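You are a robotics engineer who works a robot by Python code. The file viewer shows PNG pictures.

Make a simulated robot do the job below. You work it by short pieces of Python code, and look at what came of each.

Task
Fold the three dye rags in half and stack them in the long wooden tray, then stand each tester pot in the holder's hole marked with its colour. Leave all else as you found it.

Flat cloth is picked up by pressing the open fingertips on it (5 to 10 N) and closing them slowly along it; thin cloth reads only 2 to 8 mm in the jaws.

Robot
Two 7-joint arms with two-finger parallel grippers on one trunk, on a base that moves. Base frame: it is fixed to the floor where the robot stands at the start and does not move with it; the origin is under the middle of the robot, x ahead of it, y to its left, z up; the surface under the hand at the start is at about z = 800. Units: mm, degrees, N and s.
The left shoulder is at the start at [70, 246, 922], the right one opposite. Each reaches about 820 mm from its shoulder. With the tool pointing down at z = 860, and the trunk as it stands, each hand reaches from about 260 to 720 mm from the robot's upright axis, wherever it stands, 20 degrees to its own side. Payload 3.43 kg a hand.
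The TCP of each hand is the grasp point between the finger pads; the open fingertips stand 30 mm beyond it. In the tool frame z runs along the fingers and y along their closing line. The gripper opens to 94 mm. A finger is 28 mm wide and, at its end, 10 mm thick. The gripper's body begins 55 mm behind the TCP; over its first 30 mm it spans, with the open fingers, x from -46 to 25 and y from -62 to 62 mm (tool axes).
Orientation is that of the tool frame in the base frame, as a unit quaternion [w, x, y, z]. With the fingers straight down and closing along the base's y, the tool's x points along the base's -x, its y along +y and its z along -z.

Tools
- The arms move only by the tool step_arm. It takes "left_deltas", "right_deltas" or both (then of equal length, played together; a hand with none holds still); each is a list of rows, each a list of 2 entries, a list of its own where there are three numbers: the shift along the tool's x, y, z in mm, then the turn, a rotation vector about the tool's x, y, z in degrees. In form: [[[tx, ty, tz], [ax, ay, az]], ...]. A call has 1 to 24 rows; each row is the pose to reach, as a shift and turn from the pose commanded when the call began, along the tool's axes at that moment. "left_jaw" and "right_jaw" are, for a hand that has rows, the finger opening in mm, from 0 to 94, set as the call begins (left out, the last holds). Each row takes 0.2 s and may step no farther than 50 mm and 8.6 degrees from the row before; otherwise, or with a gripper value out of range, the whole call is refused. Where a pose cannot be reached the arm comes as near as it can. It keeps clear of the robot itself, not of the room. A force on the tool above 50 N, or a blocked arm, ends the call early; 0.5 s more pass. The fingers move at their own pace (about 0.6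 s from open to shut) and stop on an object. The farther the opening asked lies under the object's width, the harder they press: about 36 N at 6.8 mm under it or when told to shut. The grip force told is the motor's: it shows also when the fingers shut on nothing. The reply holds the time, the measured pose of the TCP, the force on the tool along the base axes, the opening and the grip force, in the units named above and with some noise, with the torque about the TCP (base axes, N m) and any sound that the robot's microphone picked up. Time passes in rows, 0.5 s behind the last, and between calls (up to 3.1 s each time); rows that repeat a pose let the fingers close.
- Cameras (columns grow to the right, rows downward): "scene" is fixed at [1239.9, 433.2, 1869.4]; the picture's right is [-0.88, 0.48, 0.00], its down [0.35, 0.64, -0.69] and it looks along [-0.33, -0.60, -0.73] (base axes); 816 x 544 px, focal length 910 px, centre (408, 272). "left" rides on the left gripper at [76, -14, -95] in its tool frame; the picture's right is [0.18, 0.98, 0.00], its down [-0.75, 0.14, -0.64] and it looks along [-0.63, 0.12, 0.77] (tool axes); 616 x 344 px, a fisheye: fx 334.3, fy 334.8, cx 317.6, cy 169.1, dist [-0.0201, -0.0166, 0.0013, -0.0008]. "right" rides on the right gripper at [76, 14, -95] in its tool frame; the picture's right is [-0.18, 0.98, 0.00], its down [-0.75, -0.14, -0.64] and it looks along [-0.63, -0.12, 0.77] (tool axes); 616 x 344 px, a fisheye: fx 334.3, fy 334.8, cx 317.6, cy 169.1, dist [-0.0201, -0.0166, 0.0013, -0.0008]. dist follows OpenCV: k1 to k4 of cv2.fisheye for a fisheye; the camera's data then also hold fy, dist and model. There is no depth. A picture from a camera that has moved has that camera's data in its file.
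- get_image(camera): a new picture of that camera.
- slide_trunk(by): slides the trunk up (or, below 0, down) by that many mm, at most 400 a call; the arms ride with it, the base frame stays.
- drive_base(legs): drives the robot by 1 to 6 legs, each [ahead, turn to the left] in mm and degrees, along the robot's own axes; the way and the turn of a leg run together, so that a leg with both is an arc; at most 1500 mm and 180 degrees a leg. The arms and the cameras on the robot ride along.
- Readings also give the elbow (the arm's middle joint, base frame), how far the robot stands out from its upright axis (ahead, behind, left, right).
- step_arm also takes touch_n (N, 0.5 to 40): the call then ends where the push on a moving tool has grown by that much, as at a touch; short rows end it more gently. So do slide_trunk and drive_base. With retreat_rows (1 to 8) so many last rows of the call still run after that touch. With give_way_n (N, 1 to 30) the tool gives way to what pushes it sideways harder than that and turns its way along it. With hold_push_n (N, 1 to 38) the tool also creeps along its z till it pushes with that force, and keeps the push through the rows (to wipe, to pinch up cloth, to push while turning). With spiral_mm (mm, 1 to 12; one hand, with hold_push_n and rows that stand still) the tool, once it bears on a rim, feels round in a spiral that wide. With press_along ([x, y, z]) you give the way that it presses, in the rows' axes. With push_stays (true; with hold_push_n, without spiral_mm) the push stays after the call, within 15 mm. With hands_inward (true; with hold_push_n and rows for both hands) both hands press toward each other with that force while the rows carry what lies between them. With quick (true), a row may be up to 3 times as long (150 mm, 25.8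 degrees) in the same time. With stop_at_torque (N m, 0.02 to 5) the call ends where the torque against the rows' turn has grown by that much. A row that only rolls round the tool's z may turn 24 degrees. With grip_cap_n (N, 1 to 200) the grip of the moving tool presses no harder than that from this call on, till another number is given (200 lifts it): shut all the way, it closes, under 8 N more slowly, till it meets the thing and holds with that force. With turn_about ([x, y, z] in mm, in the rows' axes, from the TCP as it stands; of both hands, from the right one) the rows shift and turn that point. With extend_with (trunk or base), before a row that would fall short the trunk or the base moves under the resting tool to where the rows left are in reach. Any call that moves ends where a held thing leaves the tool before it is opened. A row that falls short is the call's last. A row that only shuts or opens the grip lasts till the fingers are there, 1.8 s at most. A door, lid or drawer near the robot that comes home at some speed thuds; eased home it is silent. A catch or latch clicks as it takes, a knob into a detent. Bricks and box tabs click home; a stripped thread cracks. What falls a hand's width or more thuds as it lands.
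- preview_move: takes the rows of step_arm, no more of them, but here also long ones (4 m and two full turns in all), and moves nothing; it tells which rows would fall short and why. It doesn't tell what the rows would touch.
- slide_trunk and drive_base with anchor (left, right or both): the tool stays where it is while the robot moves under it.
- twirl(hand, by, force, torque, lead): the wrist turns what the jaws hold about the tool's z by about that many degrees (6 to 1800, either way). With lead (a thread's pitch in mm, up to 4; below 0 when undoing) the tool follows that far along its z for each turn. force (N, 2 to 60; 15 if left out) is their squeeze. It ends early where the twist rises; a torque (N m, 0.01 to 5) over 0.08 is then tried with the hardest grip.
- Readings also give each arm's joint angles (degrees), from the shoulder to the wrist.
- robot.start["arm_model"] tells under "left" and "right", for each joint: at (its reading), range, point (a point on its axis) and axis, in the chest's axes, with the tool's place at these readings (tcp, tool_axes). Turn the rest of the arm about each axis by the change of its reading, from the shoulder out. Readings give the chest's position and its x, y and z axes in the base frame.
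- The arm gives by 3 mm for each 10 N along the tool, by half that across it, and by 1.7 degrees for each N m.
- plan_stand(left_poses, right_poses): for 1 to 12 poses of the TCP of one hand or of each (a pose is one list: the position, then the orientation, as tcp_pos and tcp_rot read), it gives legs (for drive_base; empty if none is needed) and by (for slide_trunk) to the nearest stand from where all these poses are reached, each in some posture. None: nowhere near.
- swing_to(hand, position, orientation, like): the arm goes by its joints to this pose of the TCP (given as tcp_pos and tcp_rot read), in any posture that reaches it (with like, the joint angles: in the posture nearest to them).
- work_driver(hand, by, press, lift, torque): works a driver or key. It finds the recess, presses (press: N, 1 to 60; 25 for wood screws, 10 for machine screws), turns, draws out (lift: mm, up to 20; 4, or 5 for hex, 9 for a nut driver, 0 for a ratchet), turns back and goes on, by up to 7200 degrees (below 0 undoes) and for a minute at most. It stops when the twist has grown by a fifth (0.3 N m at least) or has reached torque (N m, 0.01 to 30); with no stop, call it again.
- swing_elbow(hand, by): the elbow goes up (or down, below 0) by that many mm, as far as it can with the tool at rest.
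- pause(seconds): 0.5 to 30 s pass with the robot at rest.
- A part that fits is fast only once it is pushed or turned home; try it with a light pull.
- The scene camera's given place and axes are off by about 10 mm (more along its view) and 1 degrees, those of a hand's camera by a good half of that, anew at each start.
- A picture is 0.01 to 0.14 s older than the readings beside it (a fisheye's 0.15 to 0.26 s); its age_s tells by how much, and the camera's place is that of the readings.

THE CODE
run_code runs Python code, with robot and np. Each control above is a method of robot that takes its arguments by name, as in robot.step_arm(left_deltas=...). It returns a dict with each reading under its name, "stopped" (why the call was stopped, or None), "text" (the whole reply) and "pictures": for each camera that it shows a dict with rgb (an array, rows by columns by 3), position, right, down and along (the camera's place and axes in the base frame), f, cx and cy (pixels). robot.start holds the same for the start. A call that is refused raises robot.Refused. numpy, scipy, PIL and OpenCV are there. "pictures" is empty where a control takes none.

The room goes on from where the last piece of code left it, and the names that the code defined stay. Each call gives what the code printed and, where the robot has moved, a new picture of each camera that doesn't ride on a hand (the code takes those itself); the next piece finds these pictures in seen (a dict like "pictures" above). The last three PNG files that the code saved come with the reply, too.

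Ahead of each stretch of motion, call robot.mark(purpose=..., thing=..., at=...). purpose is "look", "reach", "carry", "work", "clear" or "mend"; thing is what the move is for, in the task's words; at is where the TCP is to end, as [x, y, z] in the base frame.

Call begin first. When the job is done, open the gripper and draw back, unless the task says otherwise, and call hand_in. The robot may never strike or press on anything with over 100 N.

Request:
begin()

```text
The code runs in /workdir/runs/start0.
time_s: 0.0
left_tcp_pos: [485.3, -61.6, 1015.1]
left_tcp_rot: [0.0, -0.001, 1.0, -0.001]
left_force: [0.0, 0.0, 0.0]
left_ft_torque: [0.0, 0.0, 0.0]
left_gripper_width: 94.1
left_gripper_force: 0.1
left_joint angles: [132.9, -5.3, 73.8, 51.0, 89.2, 128.8, -170.9]
left_elbow: [285.0, 191.0, 1111.0]
right_tcp_pos: [401.2, -425.7, 1021.4]
right_tcp_rot: [0.0, 0.0, 1.0, 0.001]
right_force: [0.0, 0.0, 0.0]
right_ft_torque: [0.0, 0.0, 0.0]
right_gripper_width: 94.1
right_gripper_force: 0.1
right_joint angles: [161.9, -18.0, -52.0, 92.7, 60.5, -109.4, -14.5]
right_elbow: [175.0, -179.0, 1185.0]
trunk travel left (down, up): [-502.0, 338.0]
robot x, y, heading: [2.3, 3.2, -0.0]
stands out: [540.0, 270.0, 310.0, 490.0]
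chest position: [0.1, -0.1, 922.2]
chest axes: [[1.0, 0.0, -0.0001], [0.0, 1.0, 0.0001], [0.0001, -0.0001, 1.0]]
at 0 s; pictures: scene
```

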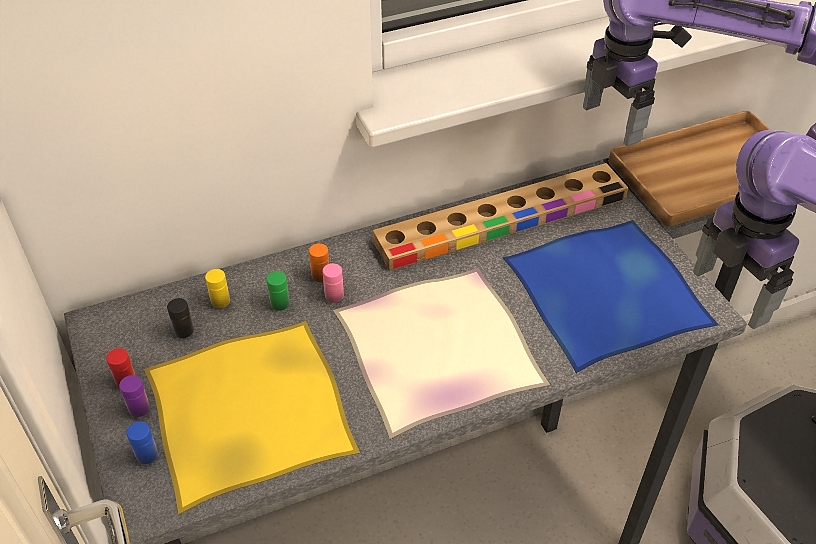

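```python
from PIL import Image
import cv2
print(robot.start.keys())
for k,v in robot.start.items():
    if k not in ('pictures',): print(k, v)
for c,p in robot.start['pictures'].items():
    print(c,{k:v for k,v in p.items() if k!='rgb'})
r=robot.get_image(camera='scene'); 
print(r.keys())
sc=r['pictures']['scene']
Image.fromarray(sc['rgb']).resize((1632,1088),Image.LANCZOS).save('scene2.png')
L=robot.get_image(camera='left')['pictures']['left']
R=robot.get_image(camera='right')['pictures']['right']
for p in (L,R): print({k:v for k,v in p.items() if k!='rgb'})
Image.fromarray(L['rgb']).resize((1232,688),Image.LANCZOS).save('L.png')
Image.fromarray(R['rgb']).resize((1232,688),Image.LANCZOS).save('R.png')
```

```text
dict_keys(['stopped', 'text', 'time_s', 'left_tcp_pos', 'left_tcp_rot', 'left_force', 'left_ft_torque', 'left_gripper_width', 'left_gripper_force', 'left_joint angles', 'left_elbow', 'right_tcp_pos', 'right_tcp_rot', 'right_force', 'right_ft_torque', 'right_gripper_width', 'right_gripper_force', 'right_joint angles', 'right_elbow', 'trunk travel left (down, up)', 'robot x, y, heading', 'stands out', 'chest position', 'chest axes', 'pictures', 'arm_model'])
stopped None
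text time_s: 0.0
left_tcp_pos: [485.3, -61.6, 1015.1]
left_tcp_rot: [0.0, -0.001, 1.0, -0.001]
left_force: [0.0, 0.0, 0.0]
left_ft_torque: [0.0, 0.0, 0.0]
left_gripper_width: 94.1
left_gripper_force: 0.1
left_joint angles: [132.9, -5.3, 73.8, 51.0, 89.2, 128.8, -170.9]
left_elbow: [285.0, 191.0, 1111.0]
right_tcp_pos: [401.2, -425.7, 1021.4]
right_tcp_rot: [0.0, 0.0, 1.0, 0.001]
right_force: [0.0, 0.0, 0.0]
right_ft_torque: [0.0, 0.0, 0.0]
right_gripper_width: 94.1
right_gripper_force: 0.1
right_joint angles: [161.9, -18.0, -52.0, 92.7, 60.5, -109.4, -14.5]
right_elbow: [175.0, -179.0, 1185.0]
trunk travel left (down, up): [-502.0, 338.0]
robot x, y, heading: [2.3, 3.2, -0.0]
stands out: [540.0, 270.0, 310.0, 490.0]
chest position: [0.1, -0.1, 922.2]
chest axes: [[1.0, 0.0, -0.0001], [0.0, 1.0, 0.0001], [0.0001, -0.0001, 1.0]]
time_s 0.0
left_tcp_pos [485.3, -61.6, 1015.1]
left_tcp_rot [0.0, -0.001, 1.0, -0.001]
left_force [0.0, 0.0, 0.0]
left_ft_torque [0.0, 0.0, 0.0]
left_gripper_width 94.1
left_gripper_force 0.1
left_joint angles [132.9, -5.3, 73.8, 51.0, 89.2, 128.8, -170.9]
left_elbow [285.0, 191.0, 1111.0]
right_tcp_pos [401.2, -425.7, 1021.4]
right_tcp_rot [0.0, 0.0, 1.0, 0.001]
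right_force [0.0, 0.0, 0.0]
right_ft_torque [0.0, 0.0, 0.0]
right_gripper_width 94.1
right_gripper_force 0.1
right_joint angles [161.9, -18.0, -52.0, 92.7, 60.5, -109.4, -14.5]
right_elbow [175.0, -179.0, 1185.0]
trunk travel left (down, up) [-502.0, 338.0]
robot x, y, heading [2.3, 3.2, -0.0]
stands out [540.0, 270.0, 310.0, 490.0]
chest position [0.1, -0.1, 922.2]
chest axes [[1.0, 0.0, -0.0001], [0.0, 1.0, 0.0001], [0.0001, -0.0001, 1.0]]
arm_model {'left': {'at': [132.93, -5.29, 73.8, 51.04, 89.17, 128.79, -170.9], 'range': [[-66.0, 170.0], [-23.0, 147.0], [-147.0, 147.0], [2.0, 144.0], [-164.0, 164.0], [-164.0, 164.0], [-172.0, 172.0]], 'point': [[69.9, 177.2, 0.1], [69.9, 246.4, 0.0], [133.2, 238.4, 59.0], [284.7, 191.4, 188.6], [358.6, 121.3, 232.8], [485.1, -60.9, 283.1], [485.1, -61.0, 228.1]], 'axis': [[0.0, -1.0, 0.0001], [-0.6812, 0.0001, 0.7321], [-0.7289, 0.092, -0.6784], [0.673, 0.2778, -0.6855], [-0.5558, 0.8014, -0.221], [0.136, 0.856, 0.4987], [-0.0001, 0.0017, 1.0]], 'slides': [False, False, False, False, False, False, False], 'tcp': [485.1, -61.2, 93.1], 'tool_axes': [[-1.0, -0.001, -0.0001], [-0.001, 1.0, -0.0017], [0.0001, -0.0017, -1.0]]}, 'right': {'at': [161.95, -18.04, -51.95, 92.69, 60.47, -109.39, -14.48], 'range': [[-66.0, 170.0], [-23.0, 147.0], [-147.0, 147.0], [2.0, 144.0], [-164.0, 164.0], [-164.0, 164.0], [-172.0, 172.0]], 'point': [[69.9, -176.9, 0.1], [69.9, -246.1, 0.1], [95.5, -219.2, 78.6], [174.8, -178.7, 263.1], [253.7, -252.1, 289.8], [400.8, -425.6, 289.5], [400.9, -425.5, 234.5]], 'axis': [[0.0, -1.0, 0.0001], [0.9508, 0.0, -0.3098], [0.2945, 0.3098, 0.904], [0.6896, 0.586, -0.4255], [0.647, -0.7625, -0.0014], [-0.2158, -0.8382, -0.5009], [0.0007, 0.0007, -1.0]], 'slides': [False, False, False, False, False, False, False], 'tcp':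 [401.0, -425.4, 99.5], 'tool_axes': [[-1.0, -0.0005, -0.0007], [-0.0005, 1.0, 0.0007], [0.0007, 0.0007, -1.0]]}}
scene {'position': array([1239.9,  433.2, 1869.4]), 'right': array([-0.8772,  0.4802,  0.    ]), 'down': array([ 0.3493,  0.6381, -0.6862]), 'along': array([-0.3295, -0.6019, -0.7274]), 'f': 910.0, 'cx': 408.0, 'cy': 272.0, 'age_s': 0.078}
right {'position': array([ 325.8, -411.9, 1116. ]), 'right': array([0.1829, 0.9831, 0.0029]), 'down': array([ 0.754 , -0.1421,  0.6413]), 'along': array([ 0.6309, -0.1151, -0.7673]), 'f': 334.3, 'cx': 317.6, 'cy': 169.1, 'fy': 334.8, 'dist': array([-0.0201, -0.0166,  0.0013, -0.0008]), 'model': 'fisheye', 'age_s': 0.188}
left {'position': array([ 409.2,  -75.6, 1109.9]), 'right': array([-1.856e-01,  9.826e-01,  7.000e-04]), 'down': array([0.7541, 0.1419, 0.6412]), 'along': array([ 0.63  ,  0.1195, -0.7674]), 'f': 334.3, 'cx': 317.6, 'cy': 169.1, 'fy': 334.8, 'dist': array([-0.0201, -0.0166,  0.0013, -0.0008]), 'model': 'fisheye', 'age_s': 0.176}
dict_keys(['stopped', 'text', 'taken', 'pictures'])
{'position': array([ 409.2,  -75.6, 1109.9]), 'right': array([-1.856e-01,  9.826e-01,  7.000e-04]), 'down': array([0.7541, 0.1419, 0.6412]), 'along': array([ 0.63  ,  0.1195, -0.7674]), 'f': 334.3, 'cx': 317.6, 'cy': 169.1, 'fy': 334.8, 'dist': array([-0.0201, -0.0166,  0.0013, -0.0008]), 'model': 'fisheye', 'age_s': 0.176}
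{'position': array([ 325.8, -411.9, 1116. ]), 'right': array([0.1829, 0.9831, 0.0029]), 'down': array([ 0.754 , -0.1421,  0.6413]), 'along': array([ 0.6309, -0.1151, -0.7673]), 'f': 334.3, 'cx': 317.6, 'cy': 169.1, 'fy': 334.8, 'dist': array([-0.0201, -0.0166,  0.0013, -0.0008]), 'model': 'fisheye', 'age_s': 0.188}
at 0 s; pictures: scene2.png, L.png, R.png
```

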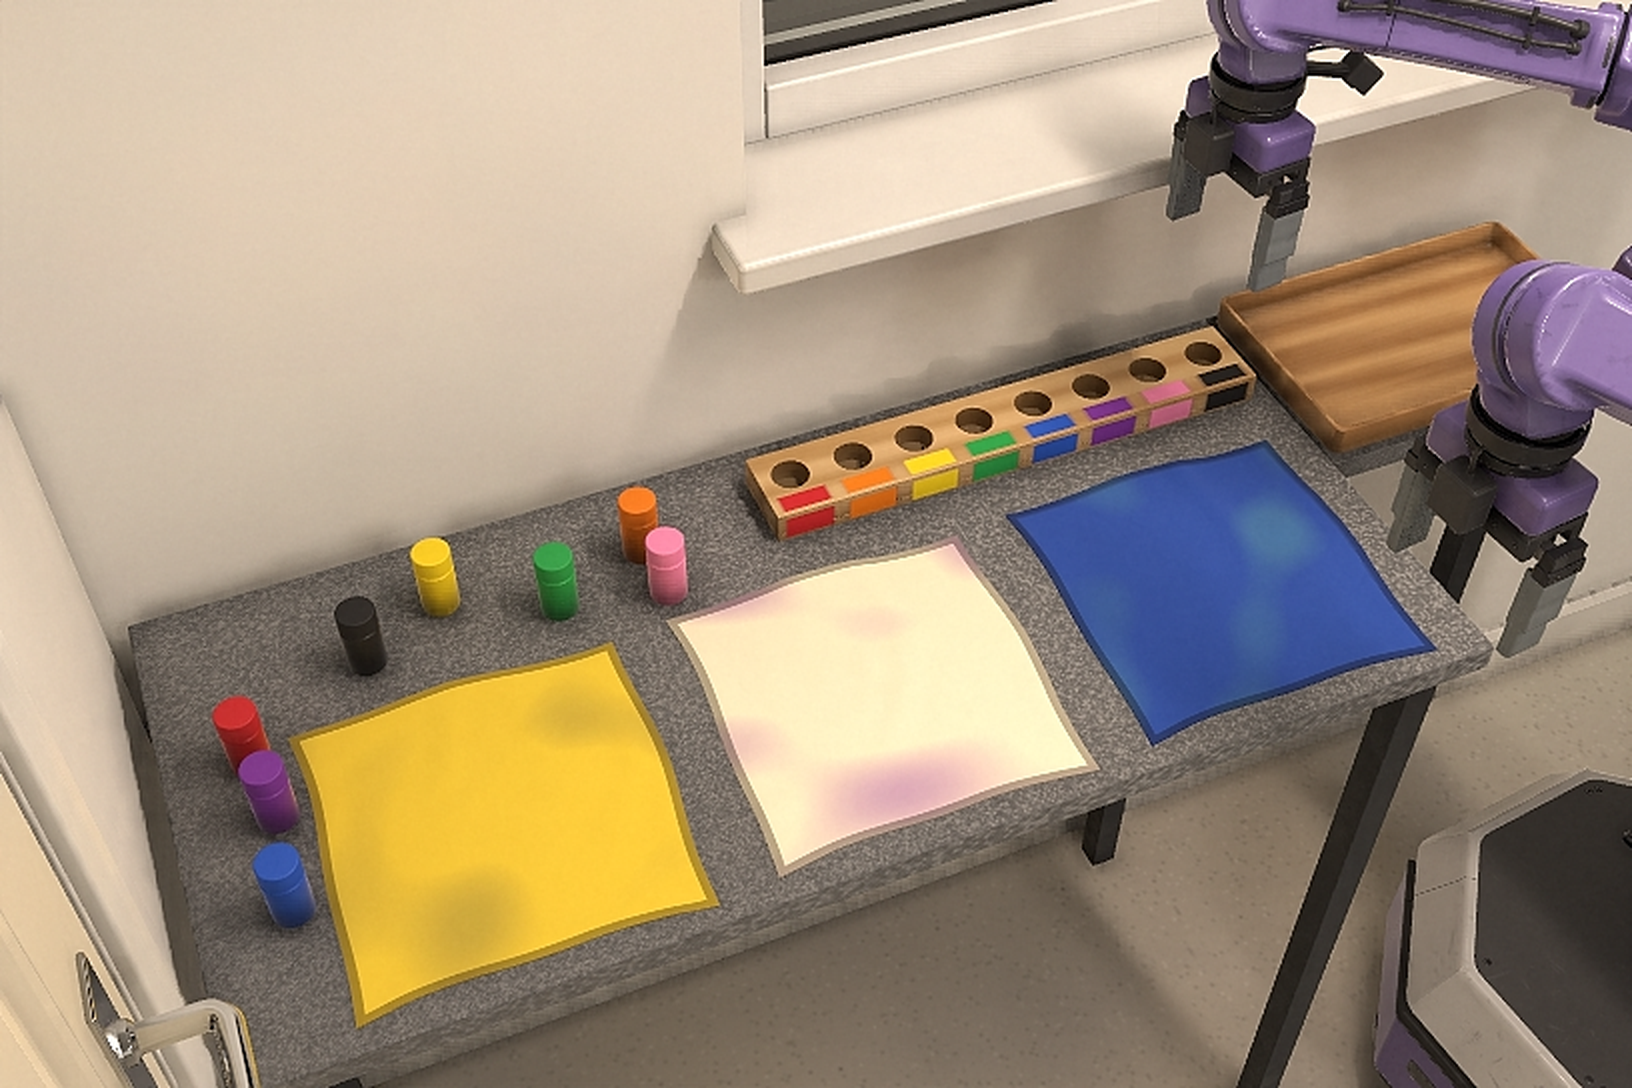

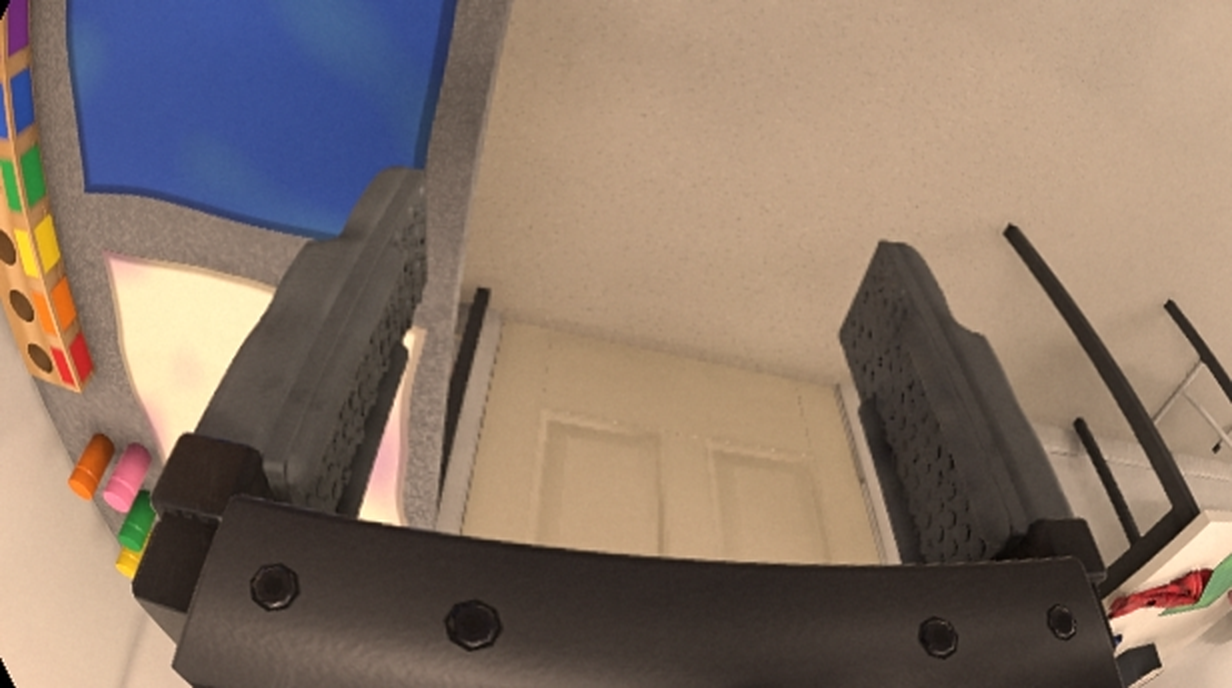

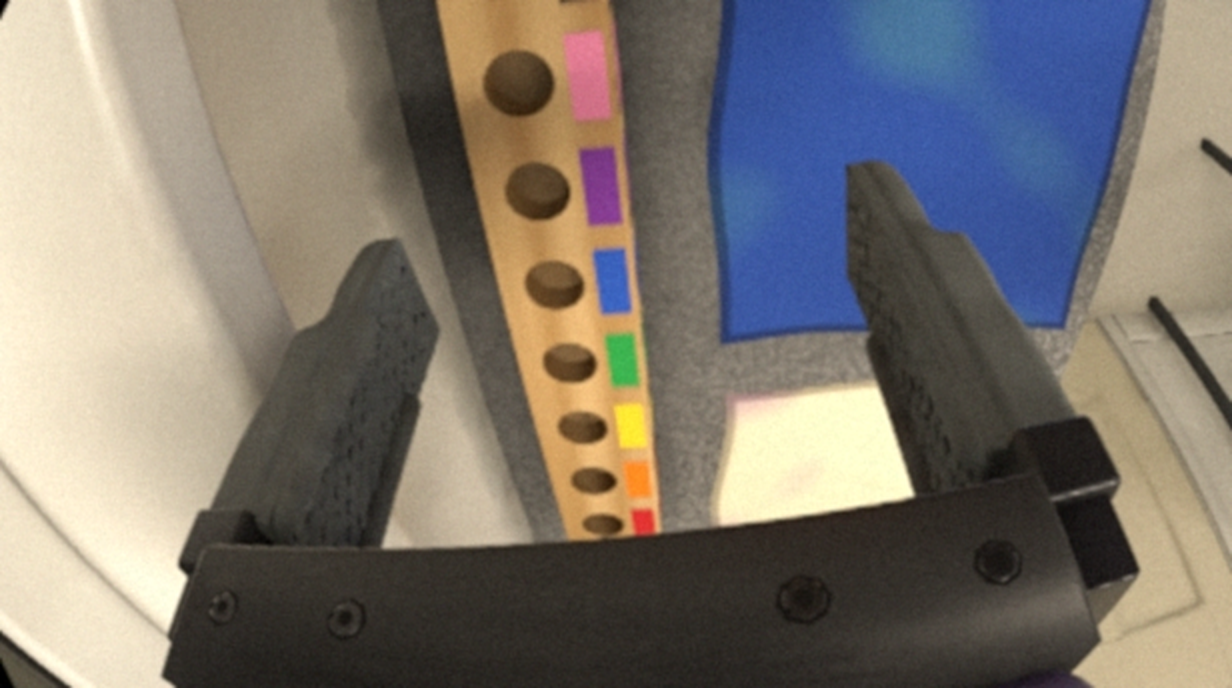

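```python
from scipy.spatial.transform import Rotation as Rot
np.set_printoptions(precision=1,suppress=True,linewidth=160)
def ray(p,u,v):
    if p.get('model')=='fisheye':
        x=(u-p['cx'])/p['f']; y=(v-p['cy'])/p['fy']
        td=np.hypot(x,y); k=p['dist']; t=td
        for _ in range(20):
            f=t*(1+k[0]*t**2+k[1]*t**4+k[2]*t**6+k[3]*t**8)-td
            df=1+3*k[0]*t**2+5*k[1]*t**4+7*k[2]*t**6+9*k[3]*t**8
            t-=f/df
        s=np.sin(t)/td if td>1e-9 else 1
        d=np.array([x*s,y*s,np.cos(t)])
    else:
        d=np.array([(u-p['cx'])/p['f'],(v-p['cy'])/p['f'],1.])
    w=d[0]*np.array(p['right'])+d[1]*np.array(p['down'])+d[2]*np.array(p['along'])
    return w/np.linalg.norm(w)
def onz(p,u,v,z):
    d=ray(p,u,v); o=np.array(p['position']); return o+d*(z-o[2])/d[2]
def proj(p,P):
    P=np.atleast_2d(np.array(P,float)); q=P-np.array(p['position'])
    X=q@np.array(p['right']);Y=q@np.array(p['down']);Z=q@np.array(p['along'])
    if p.get('model')=='fisheye':
        r=np.hypot(X,Y); t=np.arctan2(r,Z); k=p['dist']
        td=t*(1+k[0]*t**2+k[1]*t**4+k[2]*t**6+k[3]*t**8)
        s=td/np.maximum(r,1e-9)
        return np.c_[p['cx']+p['f']*X*s,p['cy']+p['fy']*Y*s]
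    return np.c_[p['cx']+p['f']*X/Z,p['cy']+p['f']*Y/Z]
def tri(obs):
    A=np.zeros((3,3));b=np.zeros(3)
    for p,u,v in obs:
        d=ray(p,u,v);M=np.eye(3)-np.outer(d,d);A+=M;b+=M@np.array(p['position'])
    P=np.linalg.solve(A,b)
    return P,[np.linalg.norm(np.cross(P-np.array(p['position']),ray(p,u,v))) for p,u,v in obs]
def h(u): return (u+0.5)/2-0.5
pts={'yel':[(291,741),(612,643),(718,905),(358,1027)],'wht':[(667,621),(955,538),(1098,770),(781,875)],'blu':[(1007,517),(1267,441),(1436,650),(1153,745)],
'table':[(129,626),(1492,652),(1345,477),(1215,318)],'tray':[(1220,300),(1493,222),(1338,438)],'holder':[(747,462),(1213,326),(1254,374),(779,516)]}
for k,v in pts.items():
    print(k,[onz(sc,h(a),h(b),800 if k not in('tray','holder') else 828).round() for a,b in v])
print(tri([(sc,h(1007),h(517)),(L,h(85),h(192)),(R,h(722),h(343))]))
print(tri([(sc,h(667),h(621)),(L,h(140),h(440))]))
print(tri([(sc,h(955),h(538)),(L,h(106),h(254)),(R,h(728),h(394))]))
hs=[(790,474),(852,456),(913,438),(973,420),(1032,403),(1090,386),(1147,370),(1203,353)]
hr=[(602,524),(593,481),(582,427),(569,363),(554,284),(537,191),(518,83)]
for a,b in zip(hs,hr): print(tri([(sc,h(a[0]),h(a[1])),(R,h(b[0]),h(b[1]))]))
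```

```text
yel [array([1189., -463.,  800.]), array([ 943., -436.,  800.]), array([ 976., -188.,  800.]), array([1221., -218.,  800.])]
wht [array([ 897., -436.,  800.]), array([ 654., -404.,  800.]), array([ 685., -157.,  800.]), array([ 927., -189.,  800.])]
blu [array([ 604., -404.,  800.]), array([ 360., -374.,  800.]), array([ 393., -126.,  800.]), array([ 636., -157.,  800.])]
table [array([1265., -631.,  800.]), array([ 356., -104.,  800.]), array([ 330., -307.,  800.]), array([ 299., -527.,  800.])]
tray [array([ 304., -520.,  828.]), array([   7., -489.,  828.]), array([ 329., -327.,  828.])]
holder [array([ 774., -538.,  828.]), array([ 332., -493.,  828.]), array([ 340., -425.,  828.]), array([ 779., -470.,  828.])]
(array([ 601.9, -407.6,  800.6]), [np.float64(3.3832375586027945), np.float64(5.058666031215812), np.float64(2.6016464051582457)])
(array([ 887.3, -462.4,  781.9]), [np.float64(9.30689154943453), np.float64(9.30689154943442)])
(array([ 652.4, -407.2,  797.7]), [np.float64(1.0771562982926248), np.float64(4.65882864449955), np.float64(3.994444861590761)])
(array([ 746. , -515.2,  821.5]), [np.float64(0.7490974250388093), np.float64(0.7490974250387007)])
(array([ 691. , -509.2,  821.7]), [np.float64(0.8684076008581639), np.float64(0.8684076008581744)])
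(array([ 635.1, -503.8,  821. ]), [np.float64(0.5163287180611066), np.float64(0.5163287180613886)])
(array([ 579.2, -498.2,  821. ]), [np.float64(0.37368229195415487), np.float64(0.3736822919538099)])
(array([ 522.9, -492.8,  819.9]), [np.float64(0.11152157835466928), np.float64(0.11152157835474955)])
(array([ 466.5, -487.3,  819.3]), [np.float64(0.07616477928923052), np.float64(0.0761647792891838)])
(array([ 409.6, -482.1,  817.6]), [np.float64(0.11966814216219712), np.float64(0.11966814216230212)])
at 0 s; pictures: none, as the robot has not moved
```

```python
for a,b in [(1010,228),(1170,302),(1080,420),(485,290),(505,318),(838,385),(1216,448),(1040,425)]:
    print((a,b),onz(L,h(a),h(b),0).round())
for a,b in [(1205,143),(1155,300),(1100,318)]:
    print('R',(a,b),onz(R,h(a),h(b),0).round())
for a,b in [(1098,862),(1590,770),(1420,835),(1375,1030)]:
    print('S',(a,b),onz(sc,h(a),h(b),0).round())
def avg(cam,n=6):
    ps=[robot.get_image(camera=cam)['pictures'][cam] for _ in range(n)]
    p=dict(ps[-1]); p['rgb']=np.mean([q['rgb'].astype(float) for q in ps],0).round().astype(np.uint8); return p
def crop(p,box,s,name):
    im=Image.fromarray(p['rgb']).crop(box); im=im.resize((int(im.width*s),int(im.height*s)),Image.BICUBIC); im.save(name); return im
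sc0=avg('scene'); L0=avg('left'); R0=avg('right')
crop(sc0,(560,80,816,340),4,'a.png'); crop(L0,(456,84,616,344),4,'b.png'); crop(sc0,(0,200,360,544),3,'c.png')
```

```text
(1010, 228) [870. 827.   0.]
(1170, 302) [ 924. 1501.    0.]
(1080, 420) [1385. 1457.    0.]
(485, 290) [1249. -235.    0.]
(505, 318) [1315. -188.    0.]
(838, 385) [1372.  598.    0.]
(1216, 448) [1447. 2435.    0.]
(1040, 425) [1423. 1305.    0.]
R (1205, 143) [899. 859.   0.]
R (1155, 300) [1369.  814.    0.]
R (1100, 318) [1398.  615.    0.]
S (1098, 862) [ 348. -486.    0.]
S (1590, 770) [-277. -300.    0.]
S (1420, 835) [ -21. -328.    0.]
S (1375, 1030) [ 202. -151.    0.]
at 0 s; pictures: a.png, b.png, c.png
```

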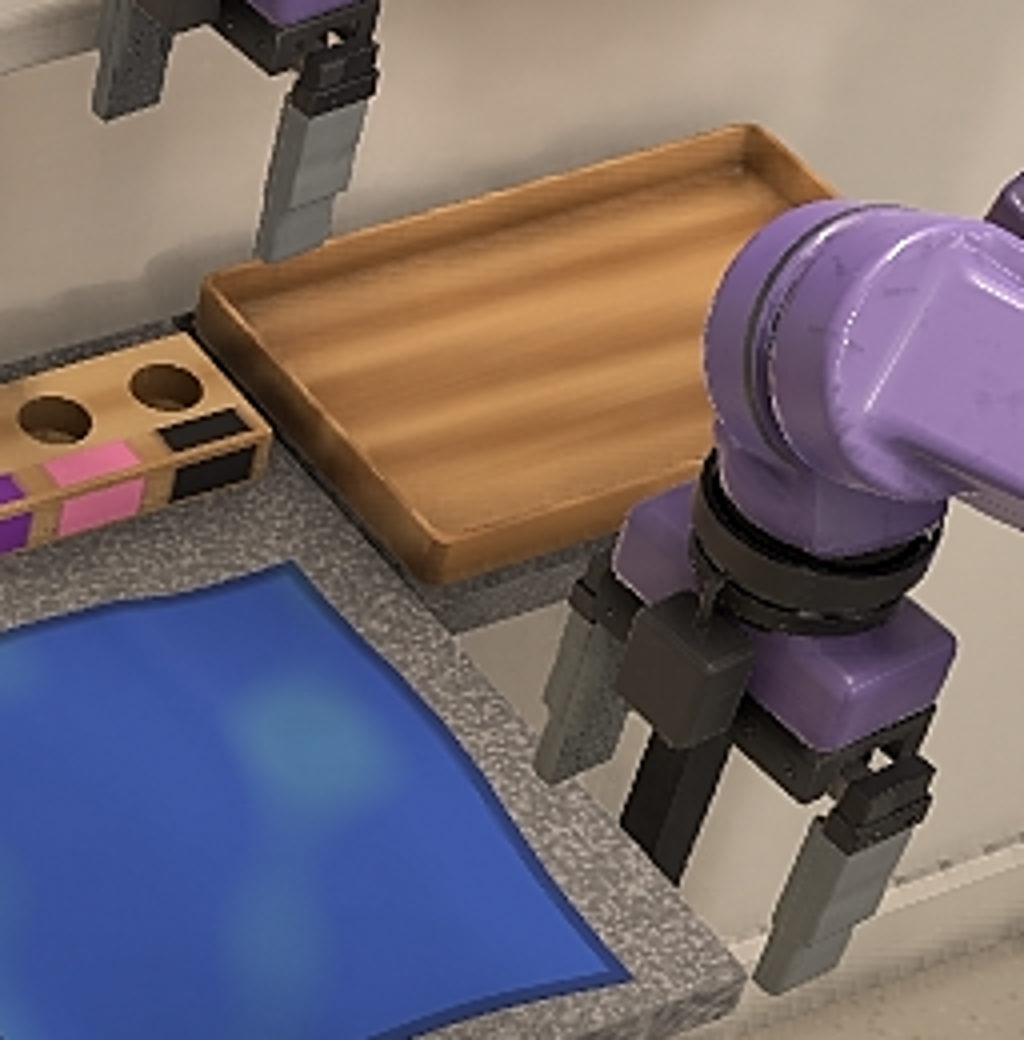

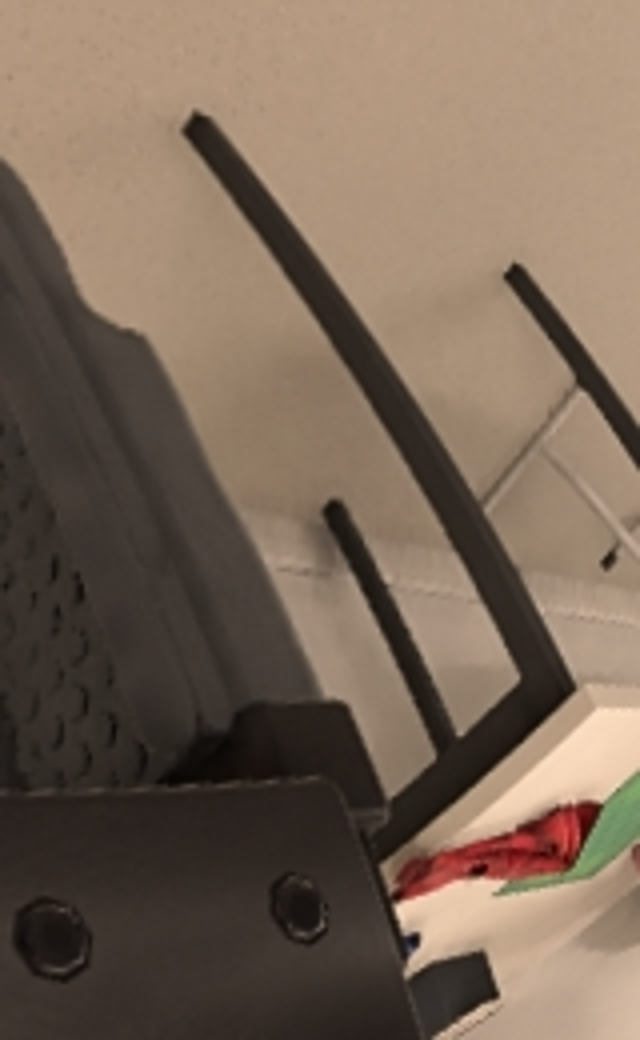

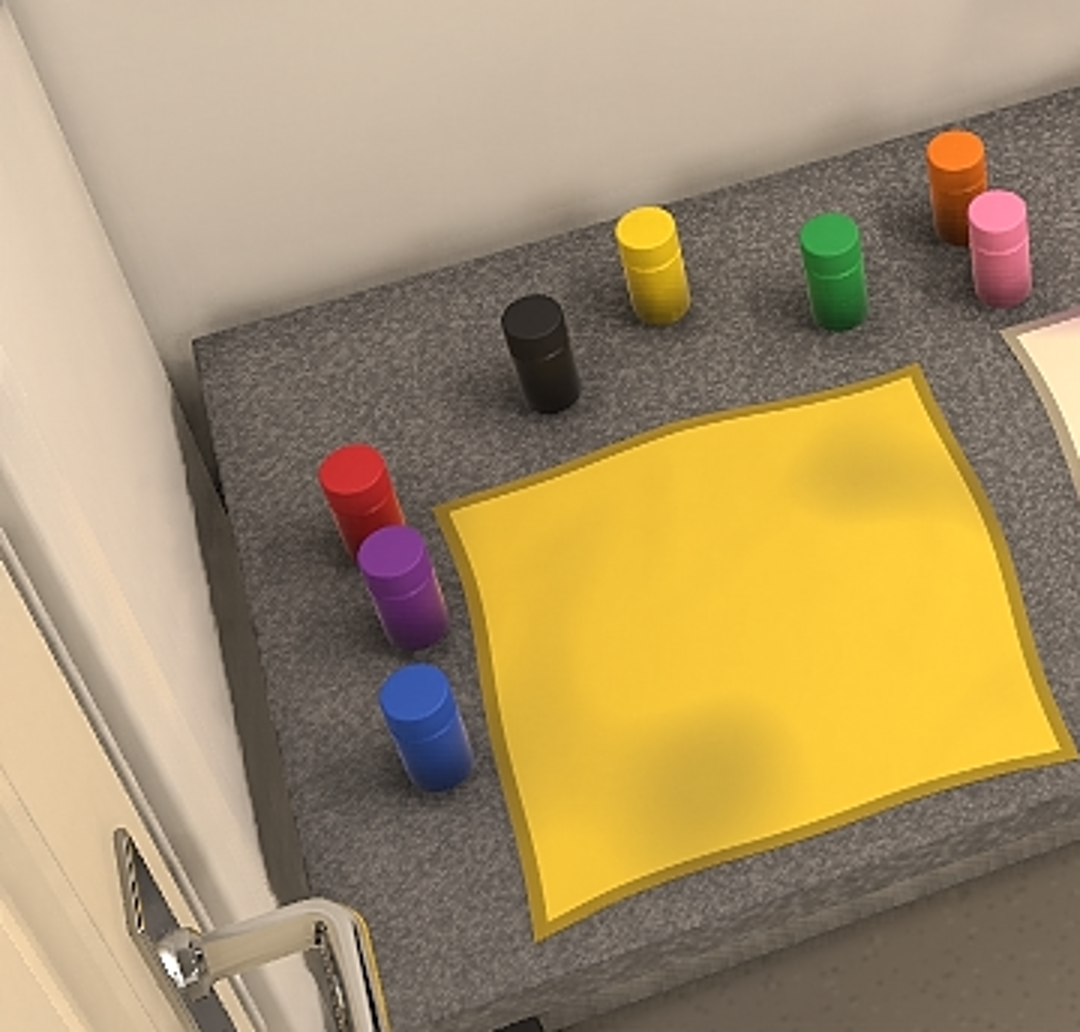

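```python
from PIL import ImageDraw
def zoom(p,box,s,name,marks=(),step=20,gamma=1.0):
    a=p['rgb']
    if gamma!=1: a=(255*(a/255.)**gamma).astype(np.uint8)
    im=Image.fromarray(a).crop(box); im=im.resize((int(im.width*s),int(im.height*s)),Image.BICUBIC)
    d=ImageDraw.Draw(im)
    f=lambda u,v:((u-box[0]+0.5)*s,(v-box[1]+0.5)*s)
    if step:
        for u in range((box[0]//step+1)*step,box[2],step):
            x,_=f(u,0); d.line([(x,0),(x,8)],fill=(255,0,0)); d.text((x+2,8),str(u),fill=(255,0,0))
        for v in range((box[1]//step+1)*step,box[3],step):
            _,y=f(0,v); d.line([(0,y),(8,y)],fill=(255,0,0)); d.text((10,y-4),str(v),fill=(255,0,0))
    for m in marks:
        x,y=f(m[0],m[1]); c=m[2] if len(m)>2 else (0,255,255)
        d.line([(x-4,y),(x+4,y)],fill=c); d.line([(x,y-4),(x,y+4)],fill=c)
    if name: im.save(name)
    return im
def RM(q): return Rot.from_quat([q[1],q[2],q[3],q[0]]).as_matrix()
def tips(r,hand):
    P=np.array(r[hand+'_tcp_pos']);M=RM(r[hand+'_tcp_rot']);w=r[hand+'_gripper_width']/2
    return np.array([P+M@np.array([sx*14,sy*(w+t),30]) for sy in(-1,1) for sx in(-1,1) for t in (0,10)])
st=robot.start
zoom(sc0,(570,60,680,160),9,'a.png',proj(sc0,tips(st,'right')),10)
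zoom(sc0,(680,230,810,340),8,'b.png',proj(sc0,tips(st,'left')),10)
zoom(R0,(0,0,616,344),2.5,'c.png',proj(R0,tips(st,'right')))
```

```text
at 0 s; pictures: a.png, b.png, c.png
```

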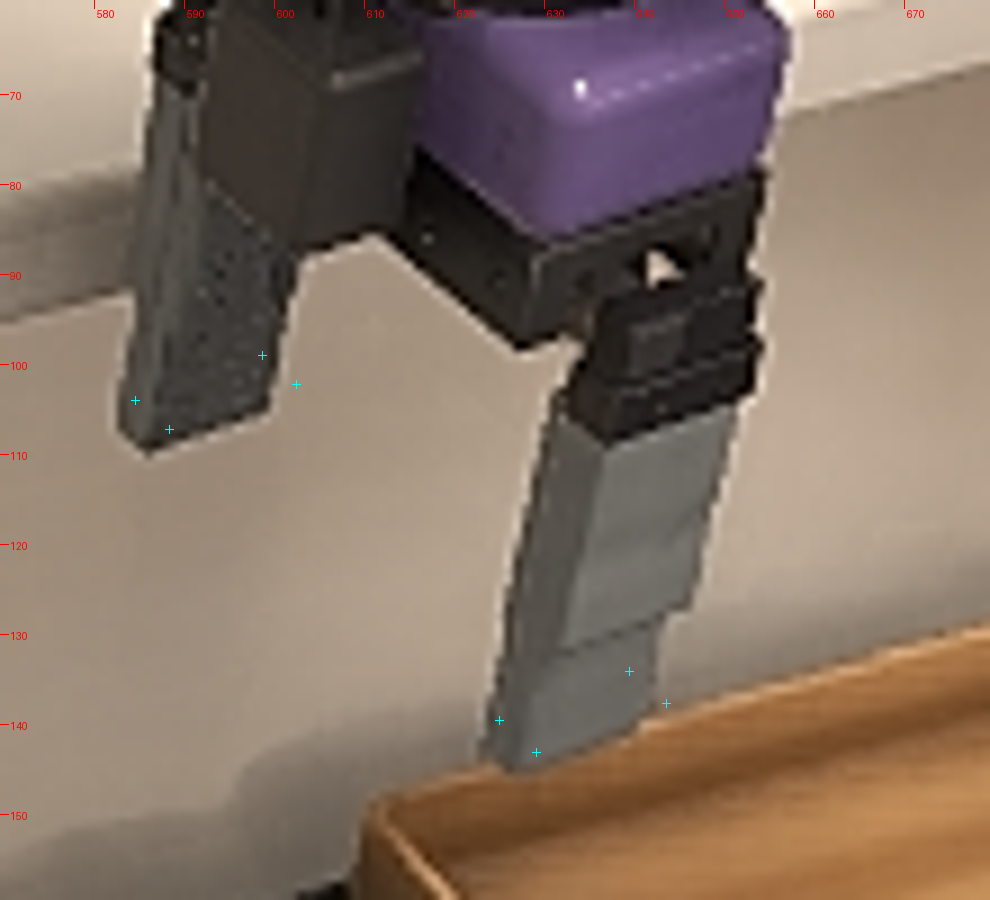

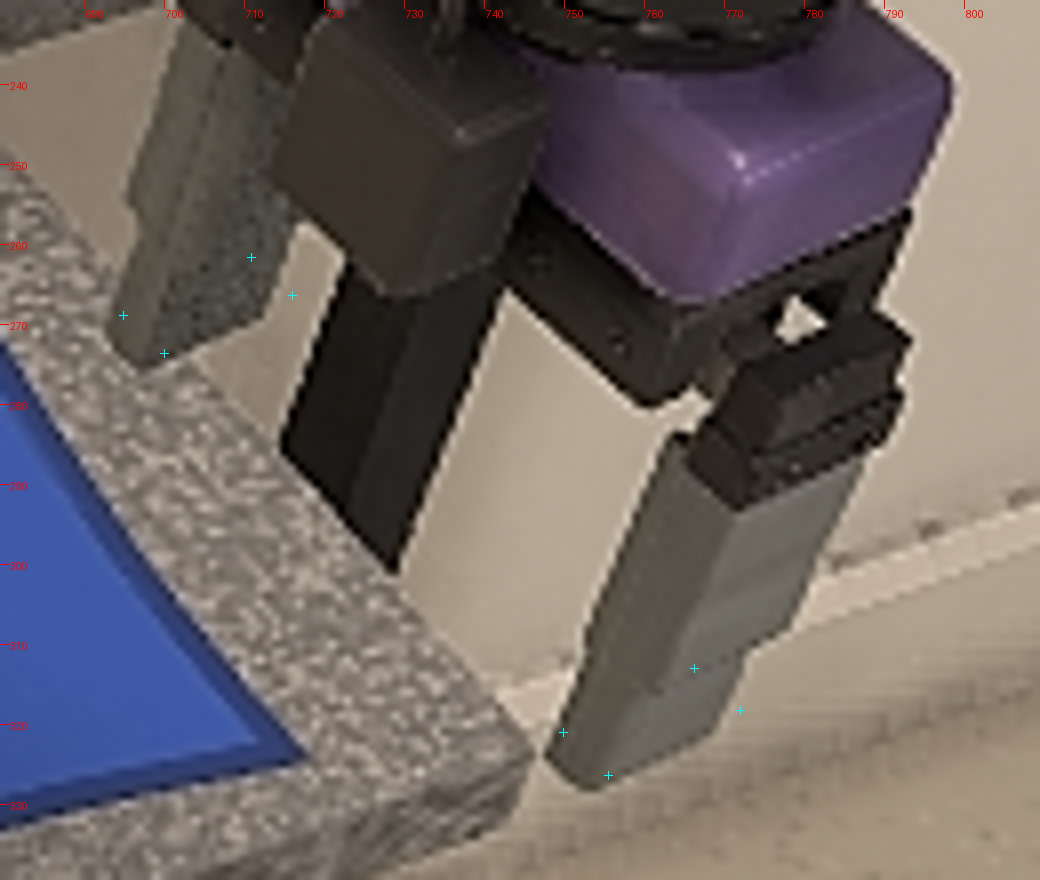

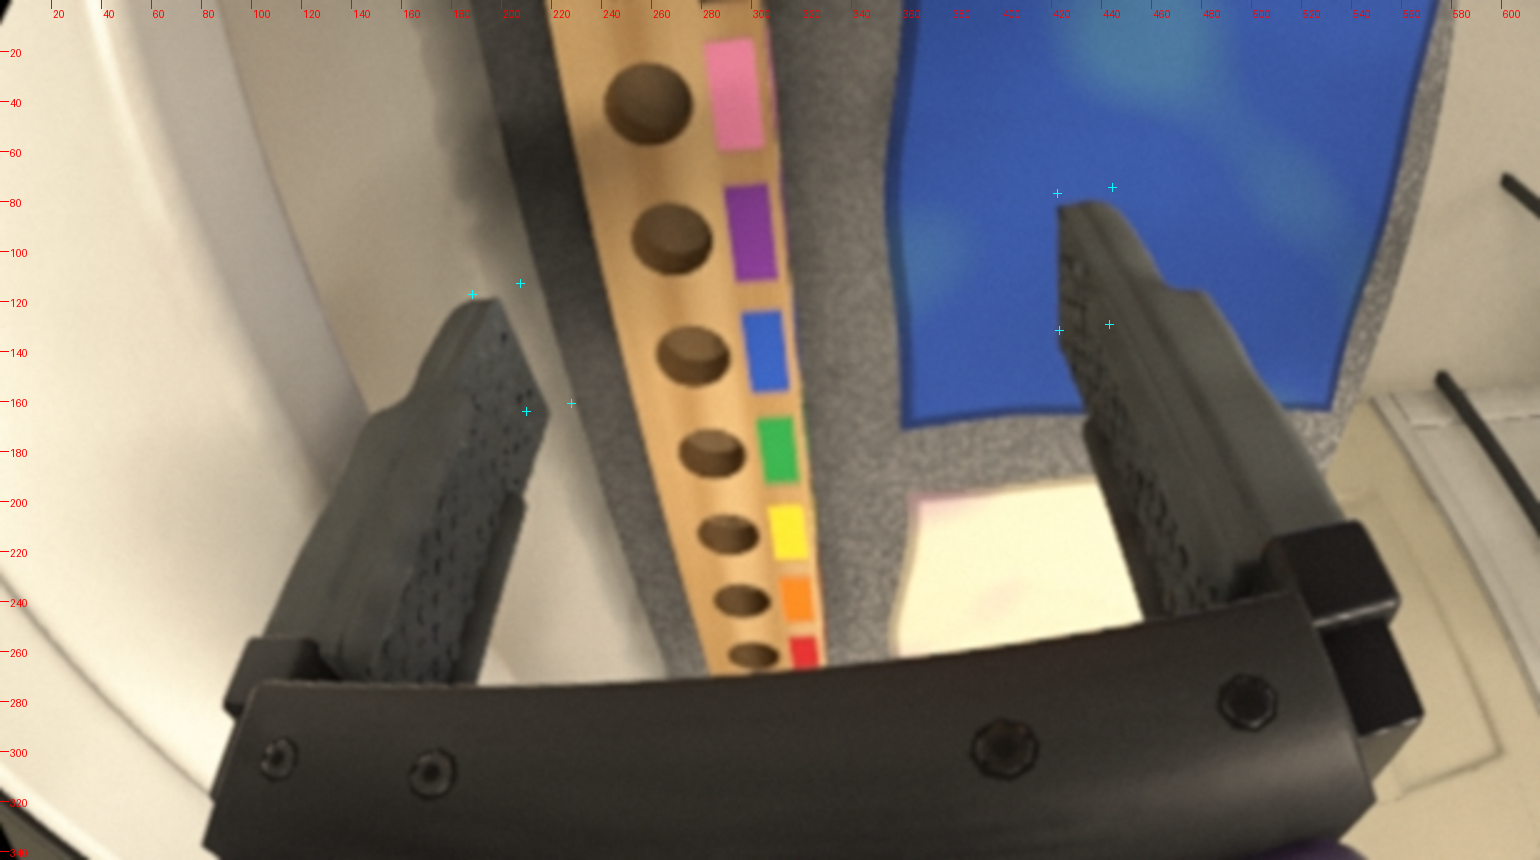

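```python
zoom(sc0,(360,150,640,280),5.5,'a.png',step=10)
zoom(sc0,(330,0,816,170),3.2,'b.png',step=20,gamma=2.0)
zoom(L0,(0,0,308,344),3.5,'c.png',proj(L0,tips(st,'left')))
```

```text
at 0 s; pictures: a.png, b.png, c.png
```

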